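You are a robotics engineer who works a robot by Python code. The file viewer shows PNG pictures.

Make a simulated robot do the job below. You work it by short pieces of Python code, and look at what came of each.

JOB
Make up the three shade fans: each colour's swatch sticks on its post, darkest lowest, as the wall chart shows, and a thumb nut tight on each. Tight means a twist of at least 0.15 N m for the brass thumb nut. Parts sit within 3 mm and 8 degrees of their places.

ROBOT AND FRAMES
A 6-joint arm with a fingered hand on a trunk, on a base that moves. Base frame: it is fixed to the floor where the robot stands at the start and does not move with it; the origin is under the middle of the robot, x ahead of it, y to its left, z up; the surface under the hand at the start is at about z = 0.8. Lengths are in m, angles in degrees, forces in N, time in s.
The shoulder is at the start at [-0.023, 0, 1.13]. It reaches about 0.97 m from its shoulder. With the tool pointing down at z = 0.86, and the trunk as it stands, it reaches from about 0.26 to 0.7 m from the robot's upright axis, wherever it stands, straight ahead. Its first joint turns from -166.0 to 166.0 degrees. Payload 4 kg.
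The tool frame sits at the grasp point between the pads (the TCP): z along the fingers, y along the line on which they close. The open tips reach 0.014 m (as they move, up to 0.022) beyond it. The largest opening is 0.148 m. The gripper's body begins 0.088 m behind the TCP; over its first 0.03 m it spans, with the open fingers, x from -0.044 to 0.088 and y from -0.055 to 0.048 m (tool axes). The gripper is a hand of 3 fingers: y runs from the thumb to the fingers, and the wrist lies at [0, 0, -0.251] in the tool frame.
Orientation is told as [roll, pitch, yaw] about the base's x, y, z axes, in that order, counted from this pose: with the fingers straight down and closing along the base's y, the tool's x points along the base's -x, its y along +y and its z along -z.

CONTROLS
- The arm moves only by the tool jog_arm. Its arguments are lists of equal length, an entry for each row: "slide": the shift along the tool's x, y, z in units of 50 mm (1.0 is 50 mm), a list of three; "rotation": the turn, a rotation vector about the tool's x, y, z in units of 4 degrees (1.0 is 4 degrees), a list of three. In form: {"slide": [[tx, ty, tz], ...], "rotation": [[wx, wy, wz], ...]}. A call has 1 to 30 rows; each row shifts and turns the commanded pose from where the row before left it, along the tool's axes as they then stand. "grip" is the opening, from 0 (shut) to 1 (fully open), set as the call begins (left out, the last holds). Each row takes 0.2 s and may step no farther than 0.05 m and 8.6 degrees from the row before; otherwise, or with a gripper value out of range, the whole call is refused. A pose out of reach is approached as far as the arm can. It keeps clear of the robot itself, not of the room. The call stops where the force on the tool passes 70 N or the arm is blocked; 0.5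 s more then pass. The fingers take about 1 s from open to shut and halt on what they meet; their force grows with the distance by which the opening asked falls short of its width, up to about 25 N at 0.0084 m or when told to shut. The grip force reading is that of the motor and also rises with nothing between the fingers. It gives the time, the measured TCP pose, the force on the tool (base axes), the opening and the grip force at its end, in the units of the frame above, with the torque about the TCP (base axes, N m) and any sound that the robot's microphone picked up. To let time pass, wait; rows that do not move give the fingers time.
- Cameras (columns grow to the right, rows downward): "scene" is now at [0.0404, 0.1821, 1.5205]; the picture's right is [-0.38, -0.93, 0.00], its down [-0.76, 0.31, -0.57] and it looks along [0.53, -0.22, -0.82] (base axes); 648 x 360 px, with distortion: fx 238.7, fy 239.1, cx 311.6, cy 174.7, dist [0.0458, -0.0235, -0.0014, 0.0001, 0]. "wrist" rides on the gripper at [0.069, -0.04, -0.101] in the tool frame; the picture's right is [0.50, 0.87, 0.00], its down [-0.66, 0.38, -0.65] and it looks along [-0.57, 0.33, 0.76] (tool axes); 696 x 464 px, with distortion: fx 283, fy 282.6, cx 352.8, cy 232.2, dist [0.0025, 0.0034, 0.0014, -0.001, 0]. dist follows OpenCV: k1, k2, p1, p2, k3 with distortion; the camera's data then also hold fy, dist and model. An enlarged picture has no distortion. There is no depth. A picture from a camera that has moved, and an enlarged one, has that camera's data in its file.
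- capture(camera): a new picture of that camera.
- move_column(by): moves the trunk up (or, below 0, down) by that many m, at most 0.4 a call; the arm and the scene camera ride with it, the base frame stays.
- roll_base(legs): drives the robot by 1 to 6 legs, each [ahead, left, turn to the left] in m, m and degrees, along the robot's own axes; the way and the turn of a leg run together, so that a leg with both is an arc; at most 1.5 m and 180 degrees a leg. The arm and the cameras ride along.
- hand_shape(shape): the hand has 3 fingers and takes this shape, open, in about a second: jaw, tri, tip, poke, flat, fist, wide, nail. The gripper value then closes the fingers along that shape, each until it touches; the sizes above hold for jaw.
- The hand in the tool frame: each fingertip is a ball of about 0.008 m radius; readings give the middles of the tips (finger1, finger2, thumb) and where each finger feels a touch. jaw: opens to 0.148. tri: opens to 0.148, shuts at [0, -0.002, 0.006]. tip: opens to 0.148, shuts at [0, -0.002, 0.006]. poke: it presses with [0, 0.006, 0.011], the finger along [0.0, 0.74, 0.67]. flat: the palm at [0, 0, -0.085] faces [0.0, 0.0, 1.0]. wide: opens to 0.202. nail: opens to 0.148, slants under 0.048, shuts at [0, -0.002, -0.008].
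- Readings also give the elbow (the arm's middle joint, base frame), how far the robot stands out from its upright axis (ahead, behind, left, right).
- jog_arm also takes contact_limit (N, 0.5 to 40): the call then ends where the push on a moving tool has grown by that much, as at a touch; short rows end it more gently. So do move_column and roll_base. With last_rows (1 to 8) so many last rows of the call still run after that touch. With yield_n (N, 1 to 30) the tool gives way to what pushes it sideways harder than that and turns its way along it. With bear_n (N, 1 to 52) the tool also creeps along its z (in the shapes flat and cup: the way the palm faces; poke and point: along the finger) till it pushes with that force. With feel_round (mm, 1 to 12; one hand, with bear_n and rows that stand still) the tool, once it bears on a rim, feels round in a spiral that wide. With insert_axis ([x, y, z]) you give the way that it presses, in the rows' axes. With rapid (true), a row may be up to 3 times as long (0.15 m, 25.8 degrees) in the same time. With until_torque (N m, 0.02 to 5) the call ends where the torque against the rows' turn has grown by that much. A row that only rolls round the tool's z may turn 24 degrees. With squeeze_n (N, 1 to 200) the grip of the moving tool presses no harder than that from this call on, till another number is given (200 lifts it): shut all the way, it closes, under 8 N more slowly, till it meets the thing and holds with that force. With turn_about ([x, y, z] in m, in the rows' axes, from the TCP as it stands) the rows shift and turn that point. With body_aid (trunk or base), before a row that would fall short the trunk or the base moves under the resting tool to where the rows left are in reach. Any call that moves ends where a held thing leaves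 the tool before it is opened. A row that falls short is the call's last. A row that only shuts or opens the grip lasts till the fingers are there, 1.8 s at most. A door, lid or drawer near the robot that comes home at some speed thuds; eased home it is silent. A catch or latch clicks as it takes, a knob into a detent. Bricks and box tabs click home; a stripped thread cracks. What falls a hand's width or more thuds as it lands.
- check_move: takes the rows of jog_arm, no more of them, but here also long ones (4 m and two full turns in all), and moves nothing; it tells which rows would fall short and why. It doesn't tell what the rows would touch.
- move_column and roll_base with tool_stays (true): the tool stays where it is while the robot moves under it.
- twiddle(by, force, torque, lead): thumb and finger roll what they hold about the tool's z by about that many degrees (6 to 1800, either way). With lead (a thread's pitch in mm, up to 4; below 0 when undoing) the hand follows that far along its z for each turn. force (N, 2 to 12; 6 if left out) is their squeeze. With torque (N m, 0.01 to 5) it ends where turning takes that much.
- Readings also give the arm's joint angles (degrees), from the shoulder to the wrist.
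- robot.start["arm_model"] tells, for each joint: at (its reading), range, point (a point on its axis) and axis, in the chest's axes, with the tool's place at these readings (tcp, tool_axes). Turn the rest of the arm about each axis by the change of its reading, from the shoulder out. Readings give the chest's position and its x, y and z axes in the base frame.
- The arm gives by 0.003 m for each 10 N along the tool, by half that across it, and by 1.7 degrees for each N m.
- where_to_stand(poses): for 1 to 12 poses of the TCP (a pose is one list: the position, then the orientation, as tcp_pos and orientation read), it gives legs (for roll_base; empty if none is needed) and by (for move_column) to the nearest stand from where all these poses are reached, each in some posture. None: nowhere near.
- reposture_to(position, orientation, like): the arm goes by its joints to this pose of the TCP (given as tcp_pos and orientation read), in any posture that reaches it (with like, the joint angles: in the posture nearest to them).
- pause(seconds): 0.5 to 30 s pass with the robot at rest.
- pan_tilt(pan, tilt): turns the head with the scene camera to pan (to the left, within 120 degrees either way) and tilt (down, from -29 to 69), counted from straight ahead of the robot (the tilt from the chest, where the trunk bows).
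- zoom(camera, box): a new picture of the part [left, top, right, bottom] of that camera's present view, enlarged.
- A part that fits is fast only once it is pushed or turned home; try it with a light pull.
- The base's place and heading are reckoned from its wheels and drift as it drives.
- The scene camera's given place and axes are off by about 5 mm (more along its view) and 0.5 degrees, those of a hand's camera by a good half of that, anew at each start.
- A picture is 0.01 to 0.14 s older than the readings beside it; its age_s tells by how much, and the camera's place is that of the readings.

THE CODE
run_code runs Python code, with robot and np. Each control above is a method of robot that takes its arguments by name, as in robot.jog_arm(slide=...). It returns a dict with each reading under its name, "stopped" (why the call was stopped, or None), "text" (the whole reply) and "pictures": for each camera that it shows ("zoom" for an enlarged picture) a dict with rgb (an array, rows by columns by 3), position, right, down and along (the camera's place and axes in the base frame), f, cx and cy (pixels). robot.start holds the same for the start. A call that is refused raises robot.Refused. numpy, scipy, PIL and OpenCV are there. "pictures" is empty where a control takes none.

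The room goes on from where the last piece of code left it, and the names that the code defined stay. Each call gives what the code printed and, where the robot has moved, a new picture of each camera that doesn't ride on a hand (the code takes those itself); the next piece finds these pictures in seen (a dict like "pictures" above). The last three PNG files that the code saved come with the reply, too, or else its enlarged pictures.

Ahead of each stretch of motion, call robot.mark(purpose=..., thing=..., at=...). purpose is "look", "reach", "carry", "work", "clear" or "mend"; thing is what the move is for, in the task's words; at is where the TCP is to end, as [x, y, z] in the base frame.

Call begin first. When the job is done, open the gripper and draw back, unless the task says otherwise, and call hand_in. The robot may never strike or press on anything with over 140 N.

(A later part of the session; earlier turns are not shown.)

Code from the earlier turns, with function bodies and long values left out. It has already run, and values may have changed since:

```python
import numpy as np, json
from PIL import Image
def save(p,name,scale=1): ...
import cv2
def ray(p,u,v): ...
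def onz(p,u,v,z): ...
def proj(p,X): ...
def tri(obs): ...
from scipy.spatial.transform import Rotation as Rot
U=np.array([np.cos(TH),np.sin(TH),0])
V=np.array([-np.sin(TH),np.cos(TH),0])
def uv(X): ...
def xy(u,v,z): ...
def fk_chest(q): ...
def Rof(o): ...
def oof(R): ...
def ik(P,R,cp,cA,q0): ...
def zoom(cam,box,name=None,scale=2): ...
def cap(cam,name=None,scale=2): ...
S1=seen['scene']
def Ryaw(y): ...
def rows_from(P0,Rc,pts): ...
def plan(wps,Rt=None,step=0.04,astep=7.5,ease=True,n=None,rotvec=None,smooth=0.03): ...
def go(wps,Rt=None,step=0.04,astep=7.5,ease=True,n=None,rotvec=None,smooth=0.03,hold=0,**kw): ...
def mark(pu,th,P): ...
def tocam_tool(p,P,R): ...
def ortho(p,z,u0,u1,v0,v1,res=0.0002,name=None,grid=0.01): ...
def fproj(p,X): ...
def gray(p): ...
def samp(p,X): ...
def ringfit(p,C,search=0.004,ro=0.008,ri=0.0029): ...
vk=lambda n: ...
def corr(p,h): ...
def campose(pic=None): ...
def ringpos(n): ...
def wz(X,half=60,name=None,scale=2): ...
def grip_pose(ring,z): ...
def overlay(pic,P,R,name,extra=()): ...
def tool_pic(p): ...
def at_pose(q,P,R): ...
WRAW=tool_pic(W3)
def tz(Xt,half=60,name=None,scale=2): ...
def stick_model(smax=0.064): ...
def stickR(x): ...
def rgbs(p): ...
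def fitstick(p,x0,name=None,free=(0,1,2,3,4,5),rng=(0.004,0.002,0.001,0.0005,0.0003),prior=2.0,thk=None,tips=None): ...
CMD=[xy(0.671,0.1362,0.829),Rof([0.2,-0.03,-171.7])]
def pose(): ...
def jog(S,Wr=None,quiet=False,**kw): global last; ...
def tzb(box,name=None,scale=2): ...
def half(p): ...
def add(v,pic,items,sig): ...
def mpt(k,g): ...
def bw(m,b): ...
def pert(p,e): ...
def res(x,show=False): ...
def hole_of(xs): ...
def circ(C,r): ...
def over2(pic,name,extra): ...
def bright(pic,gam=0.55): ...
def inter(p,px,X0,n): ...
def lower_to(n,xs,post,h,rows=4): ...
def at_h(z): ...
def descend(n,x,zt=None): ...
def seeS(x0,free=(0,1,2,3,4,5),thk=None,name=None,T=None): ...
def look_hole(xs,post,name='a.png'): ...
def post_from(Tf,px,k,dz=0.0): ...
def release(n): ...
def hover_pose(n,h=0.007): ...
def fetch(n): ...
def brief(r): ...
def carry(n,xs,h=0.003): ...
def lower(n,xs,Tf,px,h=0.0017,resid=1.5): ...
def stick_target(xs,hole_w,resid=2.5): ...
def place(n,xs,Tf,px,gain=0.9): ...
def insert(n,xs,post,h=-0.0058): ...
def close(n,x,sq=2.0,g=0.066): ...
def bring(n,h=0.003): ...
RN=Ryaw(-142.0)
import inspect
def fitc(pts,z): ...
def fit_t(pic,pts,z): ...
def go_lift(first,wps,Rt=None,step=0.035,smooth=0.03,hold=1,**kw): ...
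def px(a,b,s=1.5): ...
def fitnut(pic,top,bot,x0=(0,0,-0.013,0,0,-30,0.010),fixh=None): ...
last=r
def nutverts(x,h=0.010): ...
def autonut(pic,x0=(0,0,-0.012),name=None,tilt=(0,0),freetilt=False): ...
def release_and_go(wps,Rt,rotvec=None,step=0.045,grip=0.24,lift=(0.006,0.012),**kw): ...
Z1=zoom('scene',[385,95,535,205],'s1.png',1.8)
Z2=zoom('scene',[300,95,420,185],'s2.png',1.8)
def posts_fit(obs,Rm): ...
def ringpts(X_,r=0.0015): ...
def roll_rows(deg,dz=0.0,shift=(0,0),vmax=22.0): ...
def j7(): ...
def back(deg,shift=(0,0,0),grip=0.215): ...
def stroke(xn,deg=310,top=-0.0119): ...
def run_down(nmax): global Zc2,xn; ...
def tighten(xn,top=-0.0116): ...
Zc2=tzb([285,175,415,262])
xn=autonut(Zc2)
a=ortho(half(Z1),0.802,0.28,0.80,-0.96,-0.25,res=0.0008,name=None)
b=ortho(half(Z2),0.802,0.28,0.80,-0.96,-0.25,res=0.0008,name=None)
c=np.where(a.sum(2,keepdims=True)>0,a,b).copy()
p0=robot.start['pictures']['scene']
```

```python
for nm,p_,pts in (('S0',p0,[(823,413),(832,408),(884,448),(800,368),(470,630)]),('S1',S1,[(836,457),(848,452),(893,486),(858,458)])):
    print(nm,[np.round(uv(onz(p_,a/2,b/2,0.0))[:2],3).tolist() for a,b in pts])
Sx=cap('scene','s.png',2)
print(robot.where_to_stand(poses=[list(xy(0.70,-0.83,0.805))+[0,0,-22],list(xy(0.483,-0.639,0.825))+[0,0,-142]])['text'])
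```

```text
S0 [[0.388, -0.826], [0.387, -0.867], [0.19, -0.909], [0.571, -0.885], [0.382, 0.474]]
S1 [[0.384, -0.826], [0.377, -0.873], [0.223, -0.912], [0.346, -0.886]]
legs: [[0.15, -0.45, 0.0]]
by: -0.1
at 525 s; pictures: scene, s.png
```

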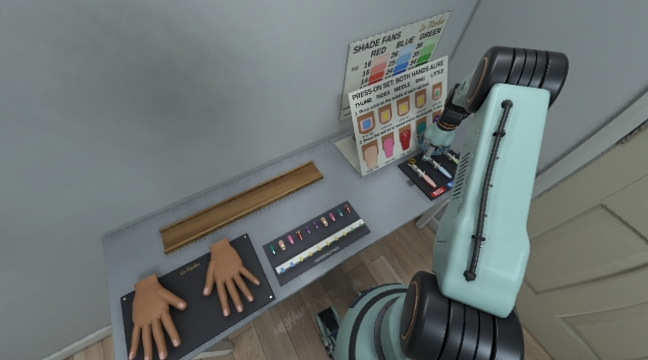

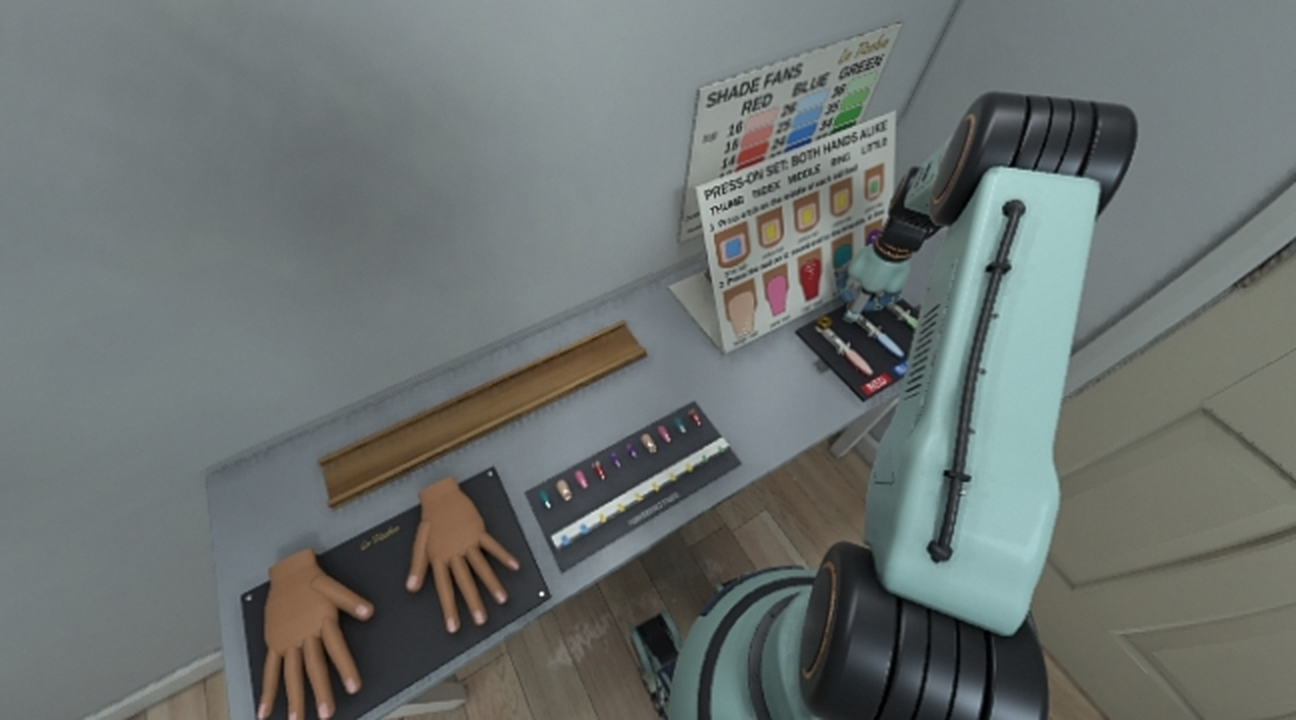

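```python
for a,b in ((905,100),(935,48),(962,3)):
    o,d=ray(Sx,a/2,b/2); t=(0.775-uv(o)[0])/(d@U); print('wall corner',uv(o+t*d))
for a,b,z in ((630,630,0.12),(668,615,0.12),(700,620,0.3),(760,570,0.3),(672,700,0.3)):
    X_=onz(Sx,a/2,b/2,z); print('base outline',np.round(X_[:2]-np.array([0.1498,-0.0571]),3))
cp=np.array(last['chest position']); cA=last['chest axes']
dB=xy(0.15,-0.47,0)-np.array([0.1498,-0.0571,0]); print('leg',dB)
for t_ in ((0.72,-0.84,0.803),(0.68,-0.80,0.803),(0.60,-0.77,0.803),(0.53,-0.80,1.0),(0.483,-0.639,0.825)):
    print(t_,ik(xy(*t_),Ryaw(-22),cp+dB,cA,[30,50,0,80,5,40,-100]))
print(last['tcp_pos'],last['orientation'],last['joint angles'])
```

```text
wall corner [ 0.775  -0.9086  0.9846]
wall corner [ 0.775  -0.9241  1.0793]
wall corner [ 0.775  -0.9399  1.1504]
base outline [0.135 0.122]
base outline [0.129 0.019]
base outline [ 0.082 -0.022]
base outline [ 0.12  -0.199]
base outline [-0.022  0.097]
leg [ 0.0634 -0.3878  0.    ]
(0.72, -0.84, 0.803) (array([ 24. ,  71.3,  37.8,   3.3,  64.2, -93.1]), 0.0)
(0.68, -0.8, 0.803) (array([ 22.8,  59.2,  63.9,   3.7,  50.1, -92.9]), 0.0)
(0.6, -0.77, 0.803) (array([ 24.3,  48.6,  88.8,   5.1,  36. , -96.1]), 0.0)
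(0.53, -0.8, 1.0) (array([  32.5,   24.8,   96.3,    4.9,   52.8, -103.2]), 0.0)
(0.483, -0.639, 0.825) (array([ 17.4,  31.8, 125. ,   7.8,  16.3, -92.6]), 0.0)
[0.5551, -0.493, 0.8244] [-0.4, -0.1, 95.5] [45.1, 53.3, 0.0, 76.7, 7.7, 44.8, 124.2]
at 525 s; pictures: none, as the robot has not moved
```

```python
Zw=half(zoom('scene',[420,0,540,80]))
over2(bright(Zw,0.8),'a.png',[np.array([xy(0.775,v,z) for z in np.linspace(1.0,1.3,10)]) for v in (-0.88,-0.92,-0.96)])
Zw2=half(zoom('scene',[400,170,520,260]))
save(bright(Zw2,0.8),'b.png',1.8)
```

```text
at 525 s; pictures: a.png, b.png
```

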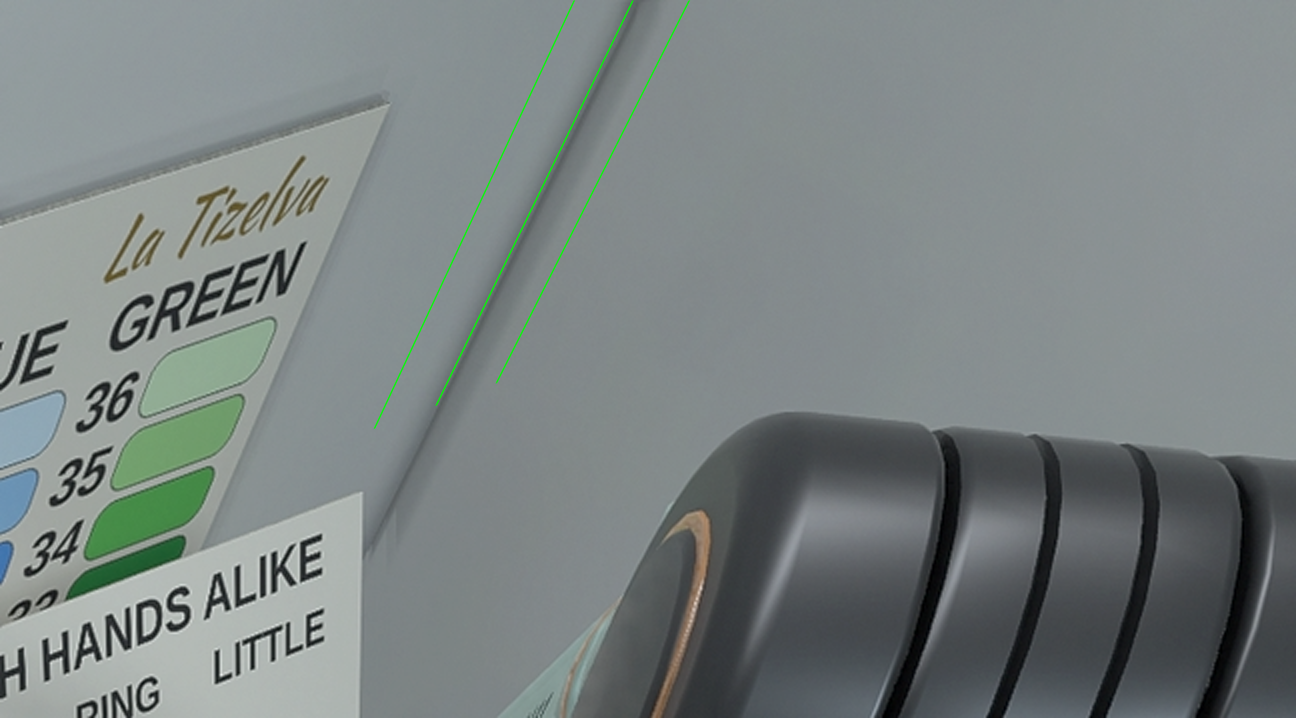

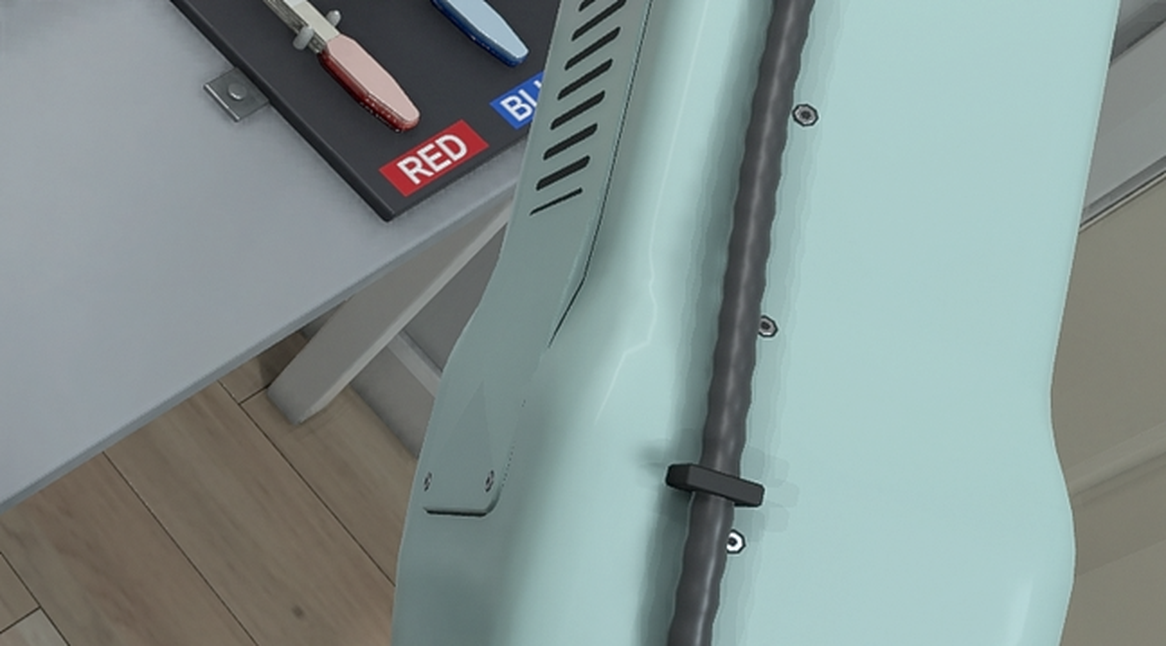

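```python
CMD[0]=np.array(last['tcp_pos']); CMD[1]=Rof([-0.1,-0.1,95.5])
P0,R0=pose(); u0=uv(P0)
way=[(P0,R0),(P0+np.array([0,0,0.006]),R0),(P0+np.array([0,0,0.018]),R0)]
S1_,W1_=rows_from(P0,R0,way)
T=xy(0.515,-0.395,1.0); RF=Ryaw(-22)
CMD[0]=way[-1][0]
S2_,W2_=plan([xy(u0[0]-0.003,u0[1]+0.005,0.885),T],None,0.04,21,True,None,[0,0,-242.5],0.04)
CMD[0]=P0
S_,W_=S1_+S2_,W1_+W2_
print(len(S_)); print(robot.check_move(slide=S_,rotation=W_)['text'][:300])
mark('clear','thumb nut',T)
try: r=jog(S_,W_,grip=0.24,squeeze_n=8)
except robot.Refused as e:
    print('refused',e)
print(last['tcp_pos'],last['orientation'],last['joint angles'])
```

```text
17
every row is in reach
fingertips at the last pose, as now bent (base frame): [[0.553, -0.306, 1.007], [0.581, -0.317, 1.008], [0.557, -0.336, 1.008]]
refused row 5 steps farther than a row can; nothing moved
[0.5551, -0.493, 0.8244] [-0.4, -0.1, 95.5] [45.1, 53.3, 0.0, 76.7, 7.7, 44.8, 124.2]
at 525 s; pictures: scene
```

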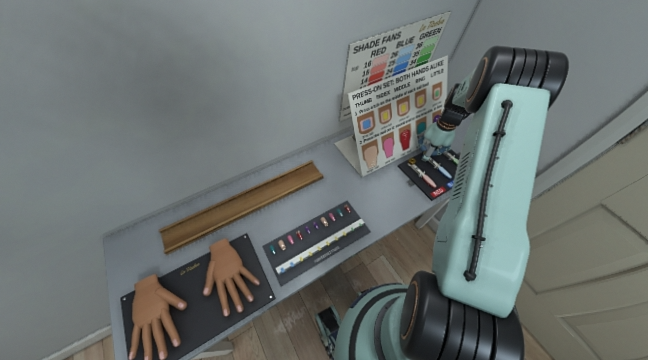

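```python
mark('clear','thumb nut',P0+np.array([0,0,0.028]))
r=jog([[0,0,0],[0,0,-0.14],[0,0,-0.26],[0,0,-0.16]],grip=0.24,squeeze_n=8)
mark('look','third thumb nut',T)
S2_,W2_=plan([xy(u0[0]-0.003,u0[1]+0.005,0.89),T],None,0.04,19,True,None,[0,0,-242.5],0.04)
r=jog(S2_,W2_,rapid=True)
print(last['tcp_pos'],last['orientation'],last['joint angles'],last['stands out'],last.get('sound'))
W=cap('wrist','w.png',1.5)
```

```text
t 527.3 cmd [ 0.482  -0.5647  0.8524] err [-0.2079  1.0923 -1.7999] Fz 0.3 gap 0.0356 gf 0.1 touch [] 
t 530.7 cmd [ 0.515 -0.395  1.   ] err [-0.5055  0.7438 -1.1   ] Fz 0.1 gap 0.0356 gf 0.1 touch [] 
[0.5638, -0.3198, 0.9989] [0.3, -0.5, -22.2] [31.9, 23.0, 0.0, 99.7, 5.4, 50.7, -102.7] [0.493, 0.275, 0.353, 0.333] None
at 531 s; pictures: scene, w.png
```

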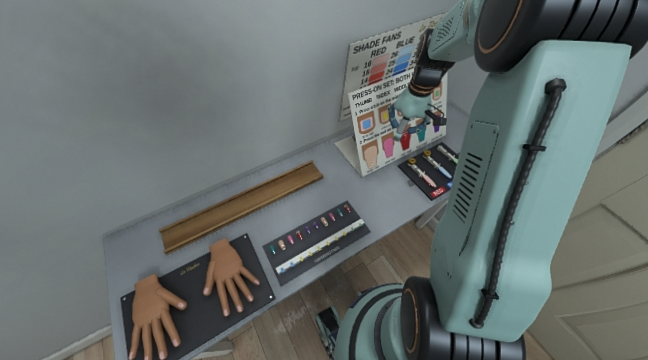

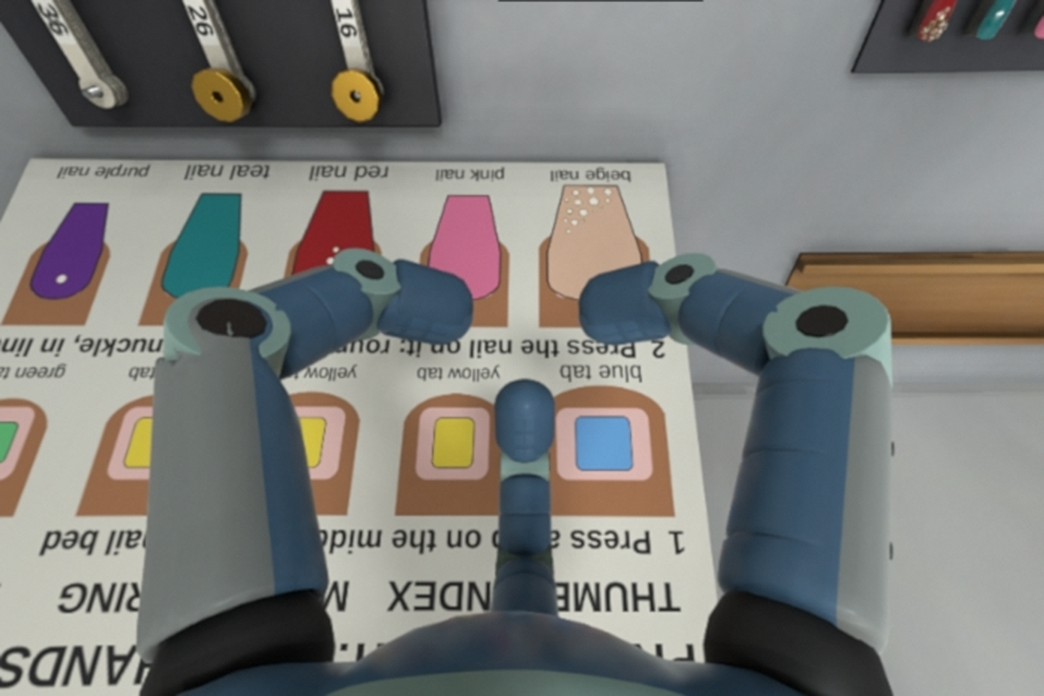

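```python
Pb,Rb=pose(); b0=np.array(last['robot x, y, heading'])
mark('look','third thumb nut',Pb+dB)
r=robot.roll_base(legs=[[0.063,-0.388,0]]); last=r
print(r['text'])
b1=np.array(r['robot x, y, heading'])
Rz=Rot.from_euler('z',b1[2]-b0[2],degrees=True).as_matrix()
CMD[0]=Rz@(Pb-np.r_[b0[:2],0])+np.r_[b1[:2],0]; CMD[1]=Rz@Rb
print(uv(CMD[0]),uv(r['tcp_pos']))
W=cap('wrist','w.png',1.6)
```

```text
time: 534.7
tcp_pos: [0.6288, -0.7047, 1.0002]
orientation: [0.1, -0.7, -22.0]
force: [-0.1, -0.9, 0.0]
ft_torque: [-0.02, 0.01, -0.01]
finger_gap: 0.0356
gripper_force: 0.0
shape: nail
fingertips: [[0.022, 0.0124, -0.008], [-0.0222, 0.0119, -0.0075], [0.0003, -0.0268, -0.0086]]
joint angles: [31.9, 23.0, 0.0, 99.7, 5.4, 50.7, -102.7]
elbow: [0.3849, -0.5422, 1.4378]
trunk travel left (down, up): [-0.279, 0.038]
robot x, y, heading: [0.2076, -0.4461, 0.3]
stands out: [0.493, 0.275, 0.354, 0.333]
chest position: [0.1574, -0.4466, 1.1329]
chest axes: [[0.9917, 0.0062, -0.1281], [-0.0063, 1.0, -0.0006], [0.1281, 0.0014, 0.9918]]
head pan, tilt: [-22.2, 55.3]
[ 0.5199 -0.7869  1.    ] [ 0.526  -0.7844  1.0002]
at 535 s; pictures: scene, w.png
```

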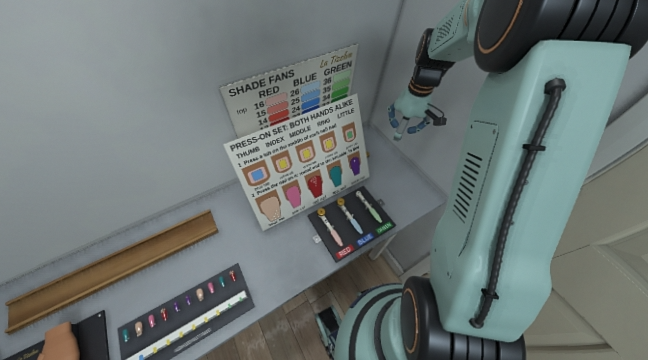

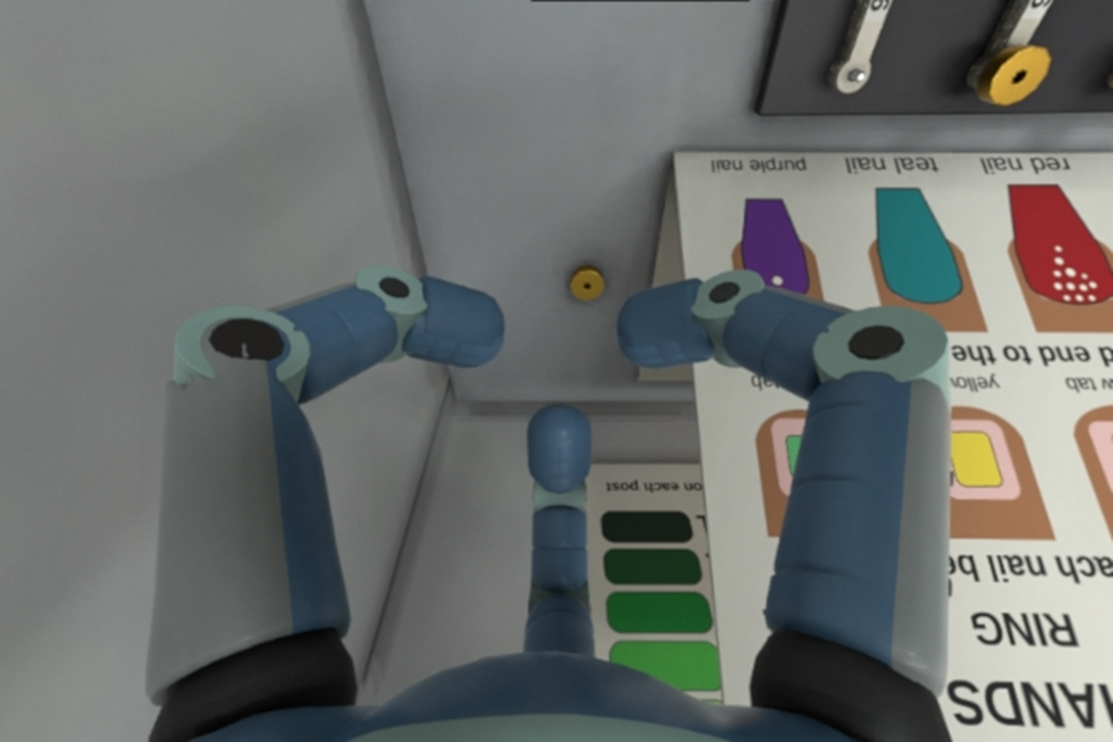

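```python
Pm=np.array(last['tcp_pos']); Rm_=Rof(last['orientation'])
Ww=at_pose(tool_pic(W),Pm,Rm_)
print('nut',uv(onz(Ww,588/1.6,285/1.6,0.815)))
print('card front corner',uv(onz(Ww,675/1.6,151/1.6,0.803)),'foot back corner',uv(onz(Ww,638/1.6,380/1.6,0.804)))
print('table right edge',uv(onz(Ww,368/1.6,20/1.6,0.802)),uv(onz(Ww,455/1.6,400/1.6,0.802)))
print('green post',uv(onz(Ww,856/1.6,76/1.6,0.831)),'blue nut',uv(onz(Ww,1019/1.6,77/1.6,0.837)))
Zk=tzb([330,70,470,260],'a.png',1.4)
Zq=zoom('wrist',[350,270,450,337]); im=Image.fromarray(Zq['rgb']).rotate(180); im.save('b.png')
Zs_=zoom('scene',[215,35,405,190],'c.png',1.8)
```

```text
nut [ 0.5012 -0.7012  0.815 ]
card front corner [ 0.4594 -0.7934  0.803 ] foot back corner [ 0.443  -0.6047  0.804 ]
table right edge [ 0.6368 -0.8391  0.802 ] [ 0.6069 -0.5586  0.802 ]
green post [ 0.3848 -0.844   0.831 ] blue nut [ 0.3095 -0.8517  0.837 ]
at 535 s; pictures: a.png, b.png, c.png
```

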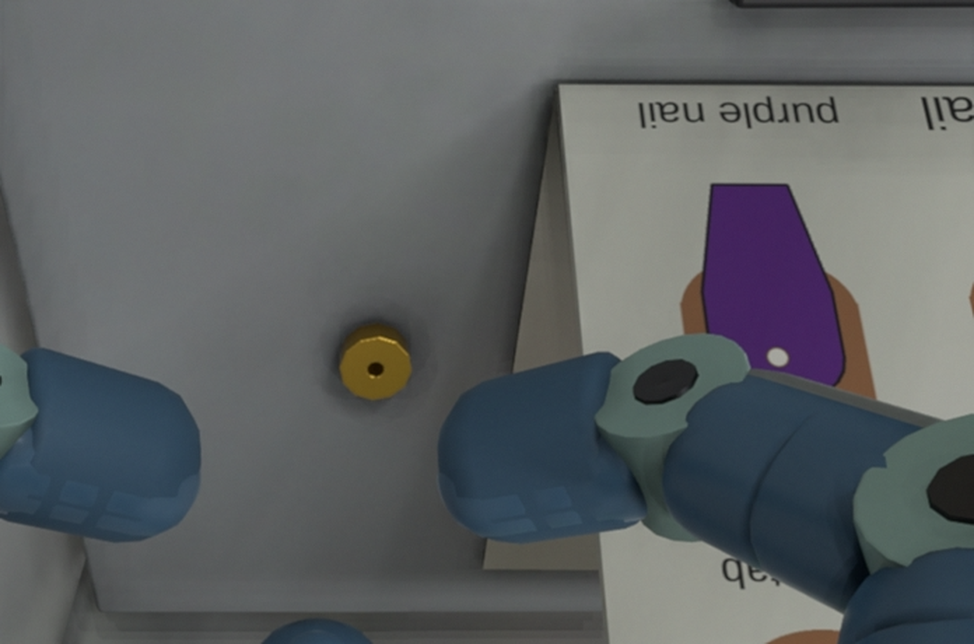

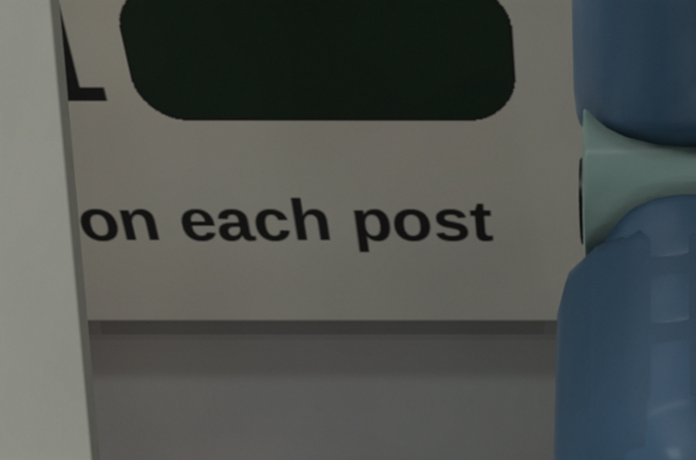

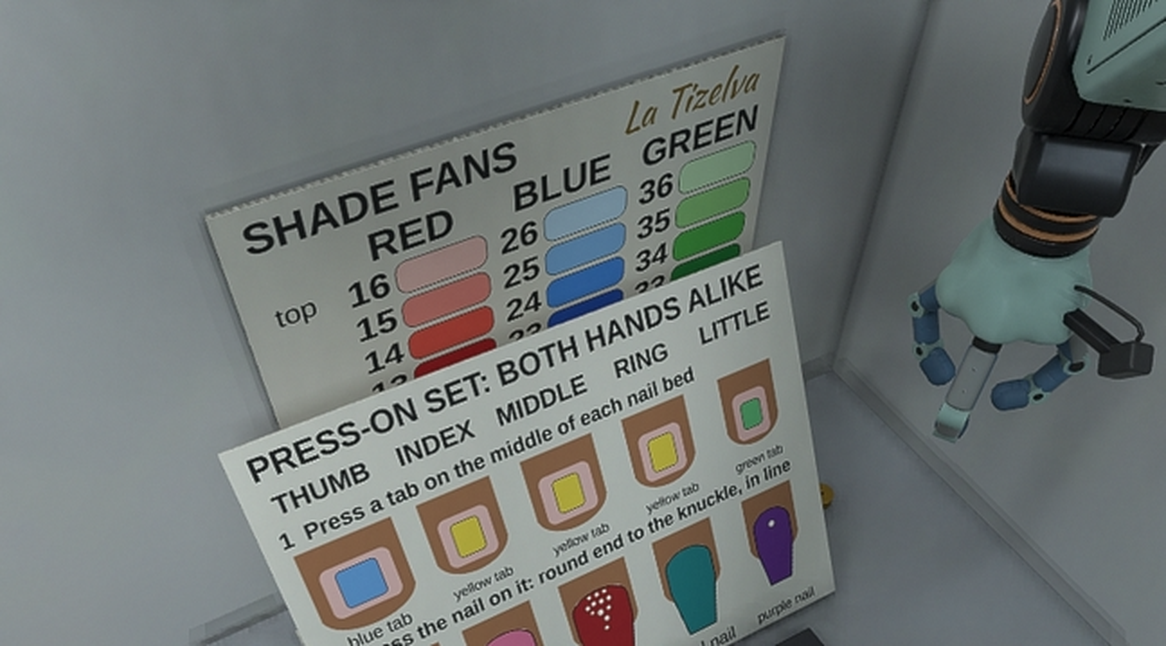

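```python
R0=np.diag([-1.,1.,-1.]); RF=Ryaw(-22)
print('cmd orientation',oof(CMD[1]),'RN',oof(RN))
Rm_=Rof(last['orientation'])
Ww=at_pose(tool_pic(W),Pm,Rm_); Zkw=at_pose(Zk,Pm,Rm_)
print('nut',uv(onz(Zkw,*px(376,369,1.4),0.815)))
print('card front corner',uv(onz(Zkw,*px(559,84,1.4),0.804)),'foot back corner',uv(onz(Zkw,*px(484,569,1.4),0.804)))
print('table right edge',uv(onz(Ww,368/1.6,20/1.6,0.802)),uv(onz(Zkw,*px(100,610,1.4),0.802)))
print('green post',uv(onz(Ww,856/1.6,76/1.6,0.831)),'blue nut',uv(onz(Ww,1019/1.6,77/1.6,0.837)))
# card's right edge: intersect with the card's plane
for a,b in ((685,280),(697,400),(710,560),(722,700)):
    o,d=ray(Ww,a/1.6,b/1.6); ou=uv(o); du=uv(d)
    t=(0.5245+(ou[2]-0.803)*0.571-ou[0])/(du[0]-0.571*du[2]); print('edge',ou+t*du)
for a,b in ((445,400),(410,530),(372,670)):
    o,d=ray(Ww,a/1.6,b/1.6); ou=uv(o); du=uv(d)
    print('wall corner',[np.round(ou+(ub-ou[0])/du[0]*du,3) for ub in (0.76,0.775)])
# triangulate with the scene view
Sz=half(Zs_)
def tri2(r1,r2):
    A=np.stack([r1[1],-r2[1]],1); t=np.linalg.lstsq(A,r2[0]-r1[0],rcond=None)[0]; return r1[0]+t[0]*r1[1],r2[0]+t[1]*r2[1]
print('table corner',[uv(q) for q in tri2(ray(Zkw,*px(100,610,1.4)),ray(Sz,*px(836,373,1.8)))])
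print('card corner',[uv(q) for q in tri2(ray(Zkw,*px(559,84,1.4)),ray(Sz,*px(835,594,1.8)))])
```

```text
cmd orientation [  0.1349  -0.0425 -21.8001] RN [   0.    0. -142.]
nut [ 0.6158 -0.7667  0.815 ]
card front corner [ 0.5267 -0.7166  0.804 ] foot back corner [ 0.7197 -0.7164  0.804 ]
table right edge [ 0.4641 -0.8871  0.802 ] [ 0.7486 -0.8847  0.802 ]
green post [ 0.483  -0.6364  0.831 ] blue nut [ 0.4826 -0.56    0.837 ]
edge [ 0.5704 -0.7168  0.8834]
edge [ 0.6042 -0.7161  0.9425]
edge [ 0.6409 -0.7166  1.0068]
edge [ 0.6671 -0.7168  1.0527]
wall corner [array([ 0.76 , -0.899,  0.791]), array([ 0.775, -0.905,  0.777])]
wall corner [array([ 0.76 , -0.898,  0.928]), array([ 0.775, -0.903,  0.92 ])]
wall corner [array([ 0.76 , -0.897,  1.019]), array([ 0.775, -0.902,  1.015])]
table corner [array([ 0.7388, -0.8815,  0.8116]), array([ 0.7371, -0.8805,  0.8095])]
card corner [array([ 0.5259, -0.7172,  0.8069]), array([ 0.5259, -0.7172,  0.8069])]
at 535 s; pictures: none, as the robot has not moved
```

```python
Zh2=half(zoom('scene',[365,15,495,150]))
print(Zh2['rgb'].shape)
def hcirc(zt,r,Pq=None,Rq=None):
    a=np.linspace(0,2*np.pi,40); return Pm+(np.stack([r*np.cos(a),r*np.sin(a),zt+0*a],1))@Rm_.T
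ex=[hcirc(-0.10,0.048),hcirc(-0.155,0.04),hcirc(-0.20,0.05),hcirc(-0.251,0.05)]
for ang in (30,150,270):
    c_,s_=np.cos(np.radians(ang)),np.sin(np.radians(ang))
    ex.append(Pm+np.array([[r_*c_,r_*s_,z_] for r_,z_ in ((0.0258,-0.008),(0.047,-0.02),(0.06,-0.047),(0.035,-0.095))])@Rm_.T)
im=cv2.resize(np.ascontiguousarray(bright(Zh2,0.75)['rgb']),None,fx=3,fy=3,interpolation=cv2.INTER_CUBIC); g=im.copy()
for X_ in ex:
    q=(fproj(Zh2,X_)+0.5)*3-0.5; cv2.polylines(g,[np.round(q*16).astype(np.int32)],False,(0,255,0),1,cv2.LINE_AA,4)
Image.fromarray(g).save('a.png')
Zh3=half(zoom('scene',[380,75,460,150])); im=cv2.resize(np.ascontiguousarray(bright(Zh3,0.75)['rgb']),None,fx=3,fy=3,interpolation=cv2.INTER_CUBIC)
for X_ in ex:
    q=(fproj(Zh3,X_)+0.5)*3-0.5; cv2.polylines(im,[np.round(q*16).astype(np.int32)],False,(0,255,0),1,cv2.LINE_AA,4)
Image.fromarray(im).save('b.png')
```

```text
(359, 648, 3)
at 535 s; pictures: a.png, b.png
```

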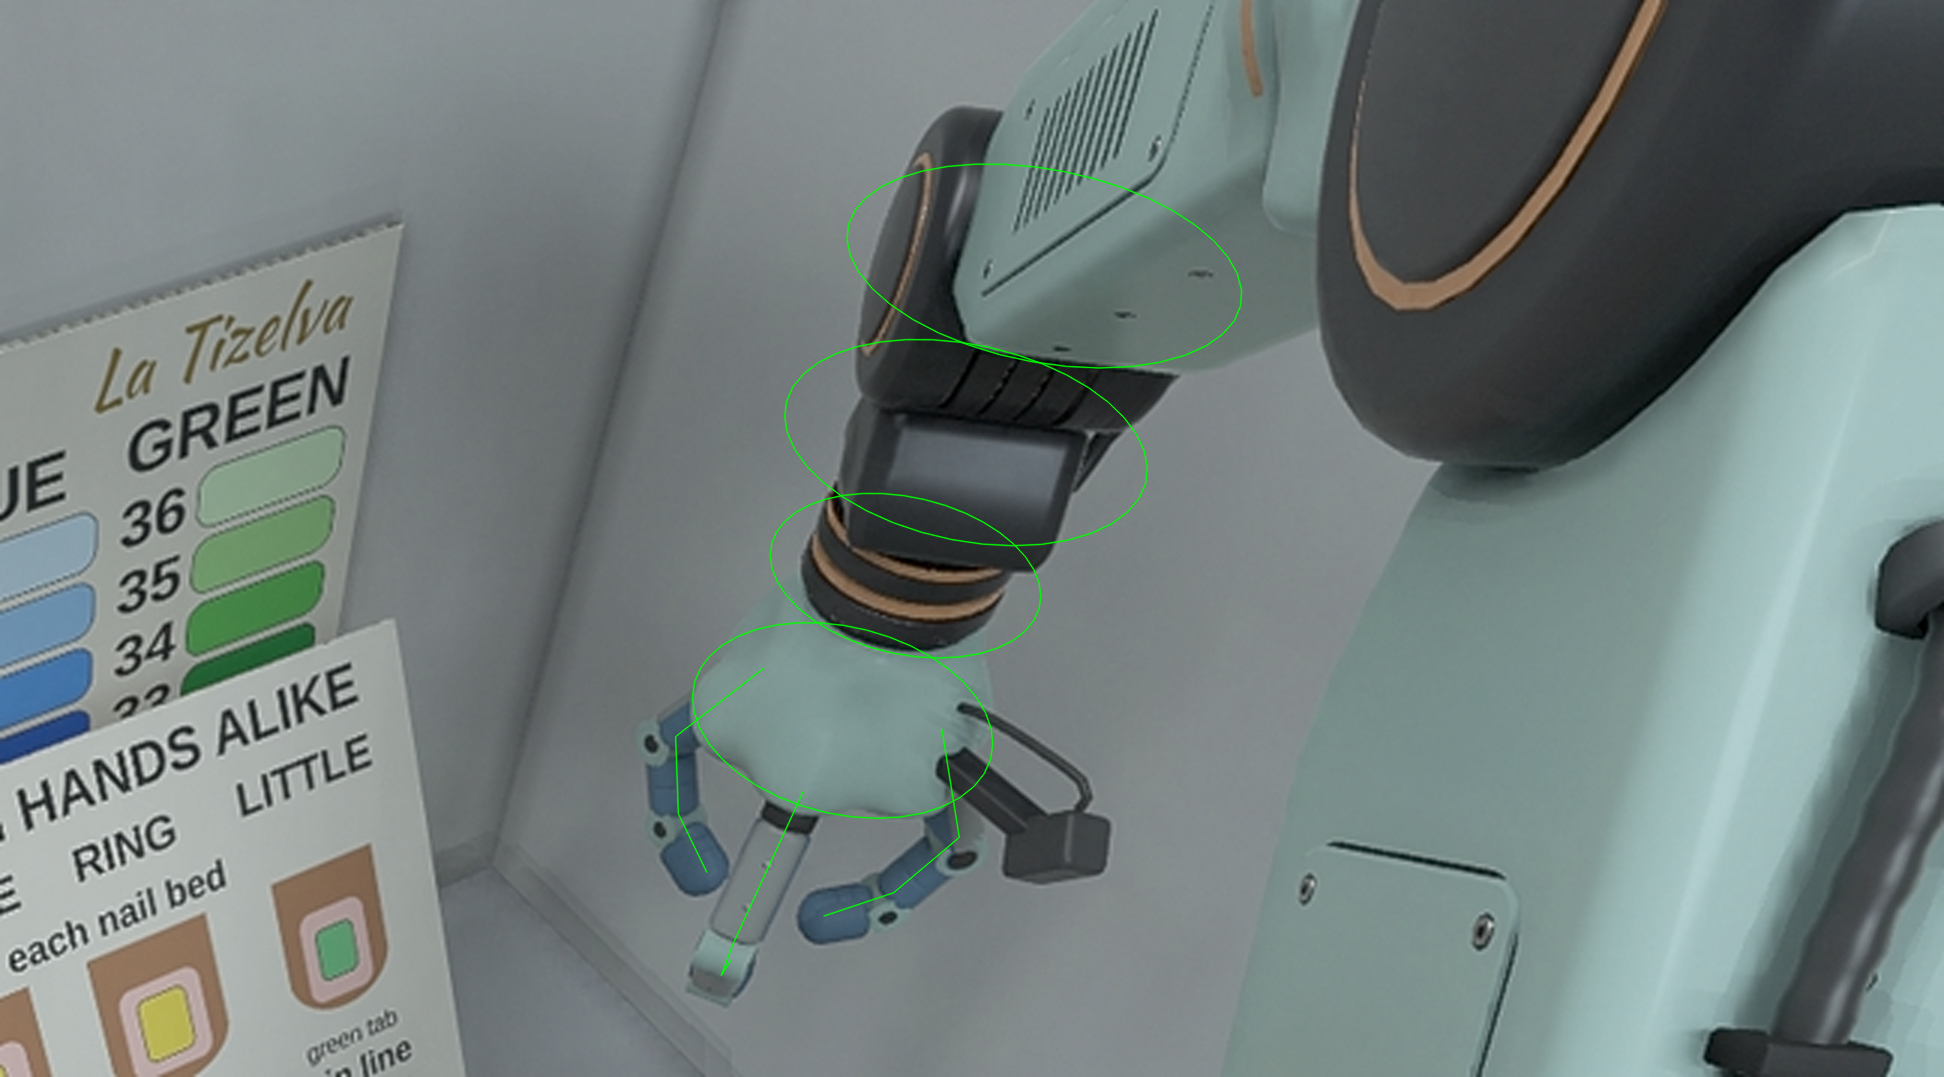

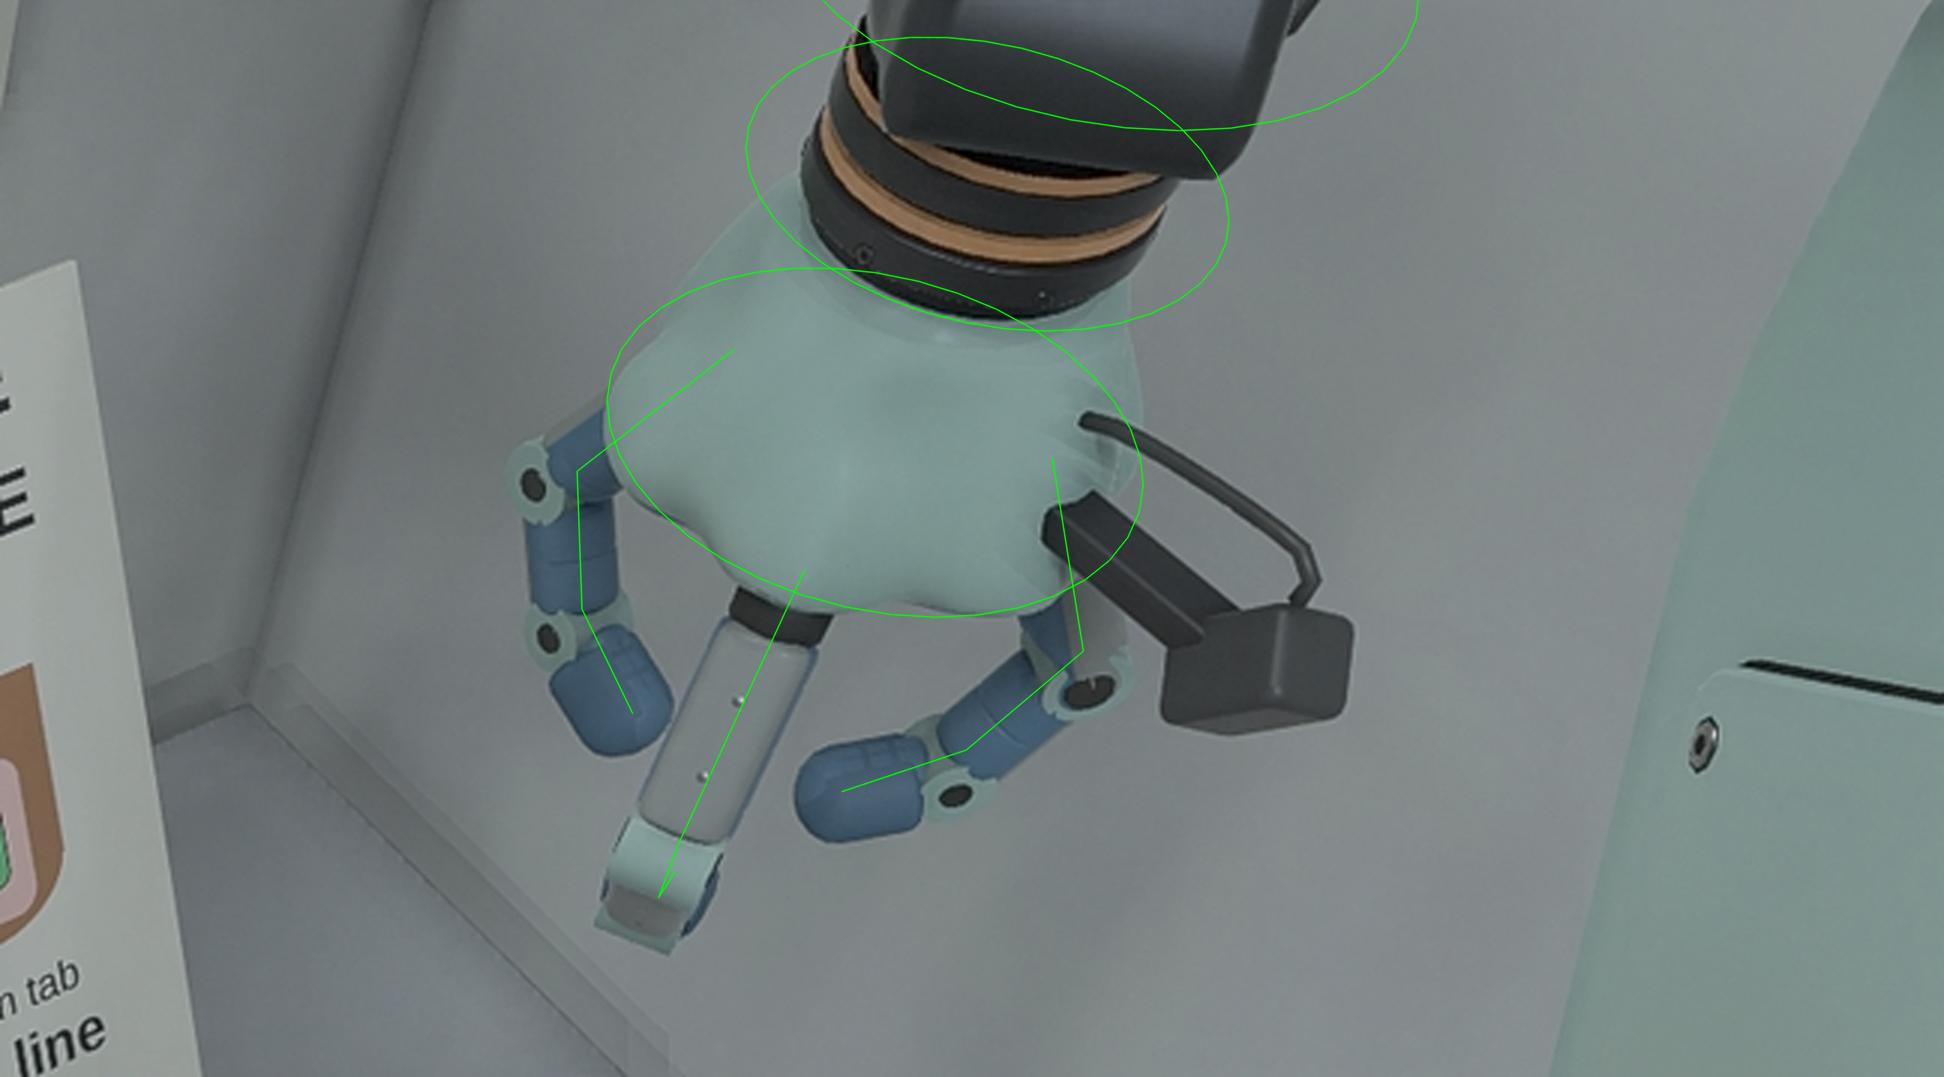

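```python
CMD[0]=Pm.copy(); CMD[1]=Rof([0.15,-0.55,-22.0])
def hand_pts(rt=0.030):
    pts=[]
    for ang in (30,150,270):
        c_,s_=np.cos(np.radians(ang)),np.sin(np.radians(ang))
        J=np.array([(rt,-0.008),(rt+0.022,-0.02),(0.063+(rt-0.026)*0.6,-0.047),(0.035,-0.095)])
        for a,b in zip(J[:-1],J[1:]):
            for t in np.linspace(0,1,6): q=a+t*(b-a); pts.append((q[0]*c_,q[0]*s_,q[1],0.0115))
    for zt,rr in ((-0.092,0.044),(-0.10,0.049),(-0.11,0.048),(-0.12,0.044),(-0.135,0.036),(-0.15,0.032),(-0.17,0.034),(-0.19,0.042),(-0.215,0.045),(-0.25,0.055),(-0.28,0.05)):
        for a in np.radians(np.arange(0,360,10)): pts.append((rr*np.cos(a),rr*np.sin(a),zt,0.0))
    for t in (0.5,0.75,1.0): pts.append((0.078*t,-0.045*t,-0.108,0.018))
    return np.array(pts)
def clearance(P,R,rt=0.030):
    H=hand_pts(rt); X=H[:,:3]@R.T+P; q=np.stack([X@U,X@V,X[:,2]],1)
    e=np.array([0.496,0.868]); rel=q[:,[0,2]]-np.array([0.5262,0.803]); s=rel@e; n=rel@np.array([0.868,-0.496])
    ds=np.maximum(np.maximum(-s,s-0.305),0); dv=np.maximum(-0.7166-q[:,1],0)
    dc=np.sqrt(ds**2+dv**2+n**2)-H[:,3]; i=dc.argmin()
    return round(dc[i]*1000,1),np.round(H[i,:3],3).tolist(),round(((q[:,1]-H[:,3]).min()+0.897)*1000,1)
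NT=np.array([0.6158,-0.7667])
for yaw in (8,13,18):
    print(yaw,[clearance(xy(NT[0],NT[1]-off,z),Ryaw(yaw)) for off,z in ((0,0.803),(0.003,0.803),(0.012,0.825))])
RG=Ryaw(13)
Tm=xy(NT[0]+0.001,NT[1]-0.016,0.832)
S_,W_=plan([xy(0.612,-0.794,0.93),xy(NT[0]+0.002,NT[1]-0.024,0.86),Tm],RG,0.03,7.5,True,None,None,0.05)
P,R=pose()
for s_,w_ in zip(S_,W_):
    P=P+R@(np.array(s_)*0.05); R=R@Rot.from_rotvec(np.radians(np.array(w_)*4)).as_matrix(); print(np.round(uv(P),3),round(oof(R)[2]),clearance(P,R))
print(robot.check_move(slide=S_,rotation=W_)['text'][:200])
Xn=RG.T@(xy(*NT,0.815)-Tm); print('nut in tool',Xn,fproj(WRAW,Xn)*1.6)
```

```text
8 [(np.float64(6.8), [0.057, 0.033, -0.047], np.float64(53.4)), (np.float64(9.7), [0.057, 0.033, -0.047], np.float64(50.4)), (np.float64(15.7), [0.008, 0.047, -0.11], np.float64(41.4))]
13 [(np.float64(8.6), [0.016, 0.045, -0.11], np.float64(53.7)), (np.float64(11.1), [0.016, 0.045, -0.11], np.float64(50.7)), (np.float64(15.8), [0.008, 0.047, -0.11], np.float64(41.7))]
18 [(np.float64(8.9), [0.016, 0.045, -0.11], np.float64(54.3)), (np.float64(11.8), [0.016, 0.045, -0.11], np.float64(51.3)), (np.float64(15.7), [0.0, 0.048, -0.11], np.float64(42.3))]
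[ 0.533 -0.785  0.995] -20 (np.float64(74.9), [-0.045, 0.026, -0.02], np.float64(42.9))
[ 0.549 -0.787  0.981] -17 (np.float64(62.3), [-0.057, 0.033, -0.047], np.float64(39.2))
[ 0.572 -0.79   0.963] -12 (np.float64(50.2), [-0.057, 0.033, -0.047], np.float64(34.4))
[ 0.594 -0.792  0.942] -7 (np.float64(48.9), [-0.051, 0.03, -0.057], np.float64(30.5))
[ 0.609 -0.793  0.917] -2 (np.float64(36.0), [-0.009, 0.048, -0.1], np.float64(28.2))
[ 0.615 -0.792  0.888] 3 (np.float64(28.2), [-0.009, 0.048, -0.1], np.float64(28.3))
[ 0.617 -0.789  0.858] 8 (np.float64(23.6), [0.0, 0.049, -0.1], np.float64(30.9))
[ 0.617 -0.785  0.839] 12 (np.float64(20.6), [0.0, 0.048, -0.11], np.float64(35.5))
[ 0.617 -0.783  0.832] 13 (np.float64(19.1), [0.009, 0.048, -0.1], np.float64(37.7))
every row is in reach
fingertips at the last pose, as now bent (base frame): [[0.694, -0.683, 0.839], [0.737, -0.674, 0.839], [0.725, -0.716, 0.839]]
nut in tool [-0.0004  0.016   0.017 ] [600.1688 338.8624]
at 535 s; pictures: scene
```

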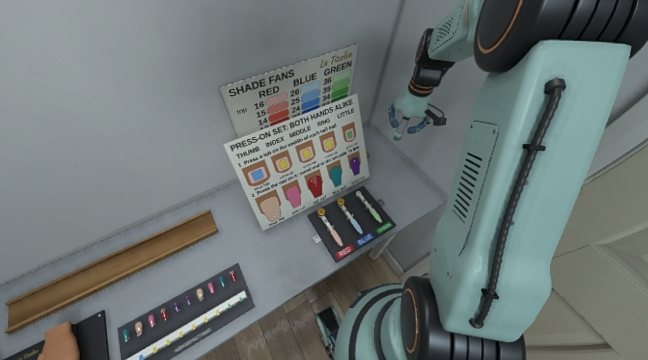

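```python
RG=Ryaw(15)
mark('reach','third thumb nut',Tm)
r=go([xy(0.612,-0.793,0.93),xy(NT[0]+0.002,NT[1]-0.023,0.86),Tm],RG,step=0.028,smooth=0.05,hold=1,grip=0.285)
print(r['tcp_pos'],r['orientation'],r['joint angles'],r['force'],r['fingertips'],r.get('sound'))
W=cap('wrist','w.png',1.4)
Zc2=tz([0,0.016,0.02],half=65); xn=autonut(Zc2,x0=(0,0.016,0.017),name='c.png')
Zs_=zoom('scene',[320,70,450,200],'s.png',1.8)
```

```text
t 537.1 cmd [ 0.6168 -0.7827  0.832 ] err [ 1.4339 -0.405  -1.6   ] Fz 0.5 gap 0.0408 gf 0.1 touch [] 
[0.72, -0.6907, 0.8304] [0.0, -0.1, 14.7] [24.9, 47.9, 0.0, 83.9, 4.9, 41.6, -132.8] [-0.6, -0.5, 0.5] [[0.0259, 0.0139, -0.0078], [-0.025, 0.0138, -0.0084], [0.0003, -0.0279, -0.0083]] None
nut top mm [ 0.48 16.35 17.07] angle 10.2 tilt [0. 0.] res 0.6 n 659
at 537 s; pictures: scene, w.png, c.png, s.png
```

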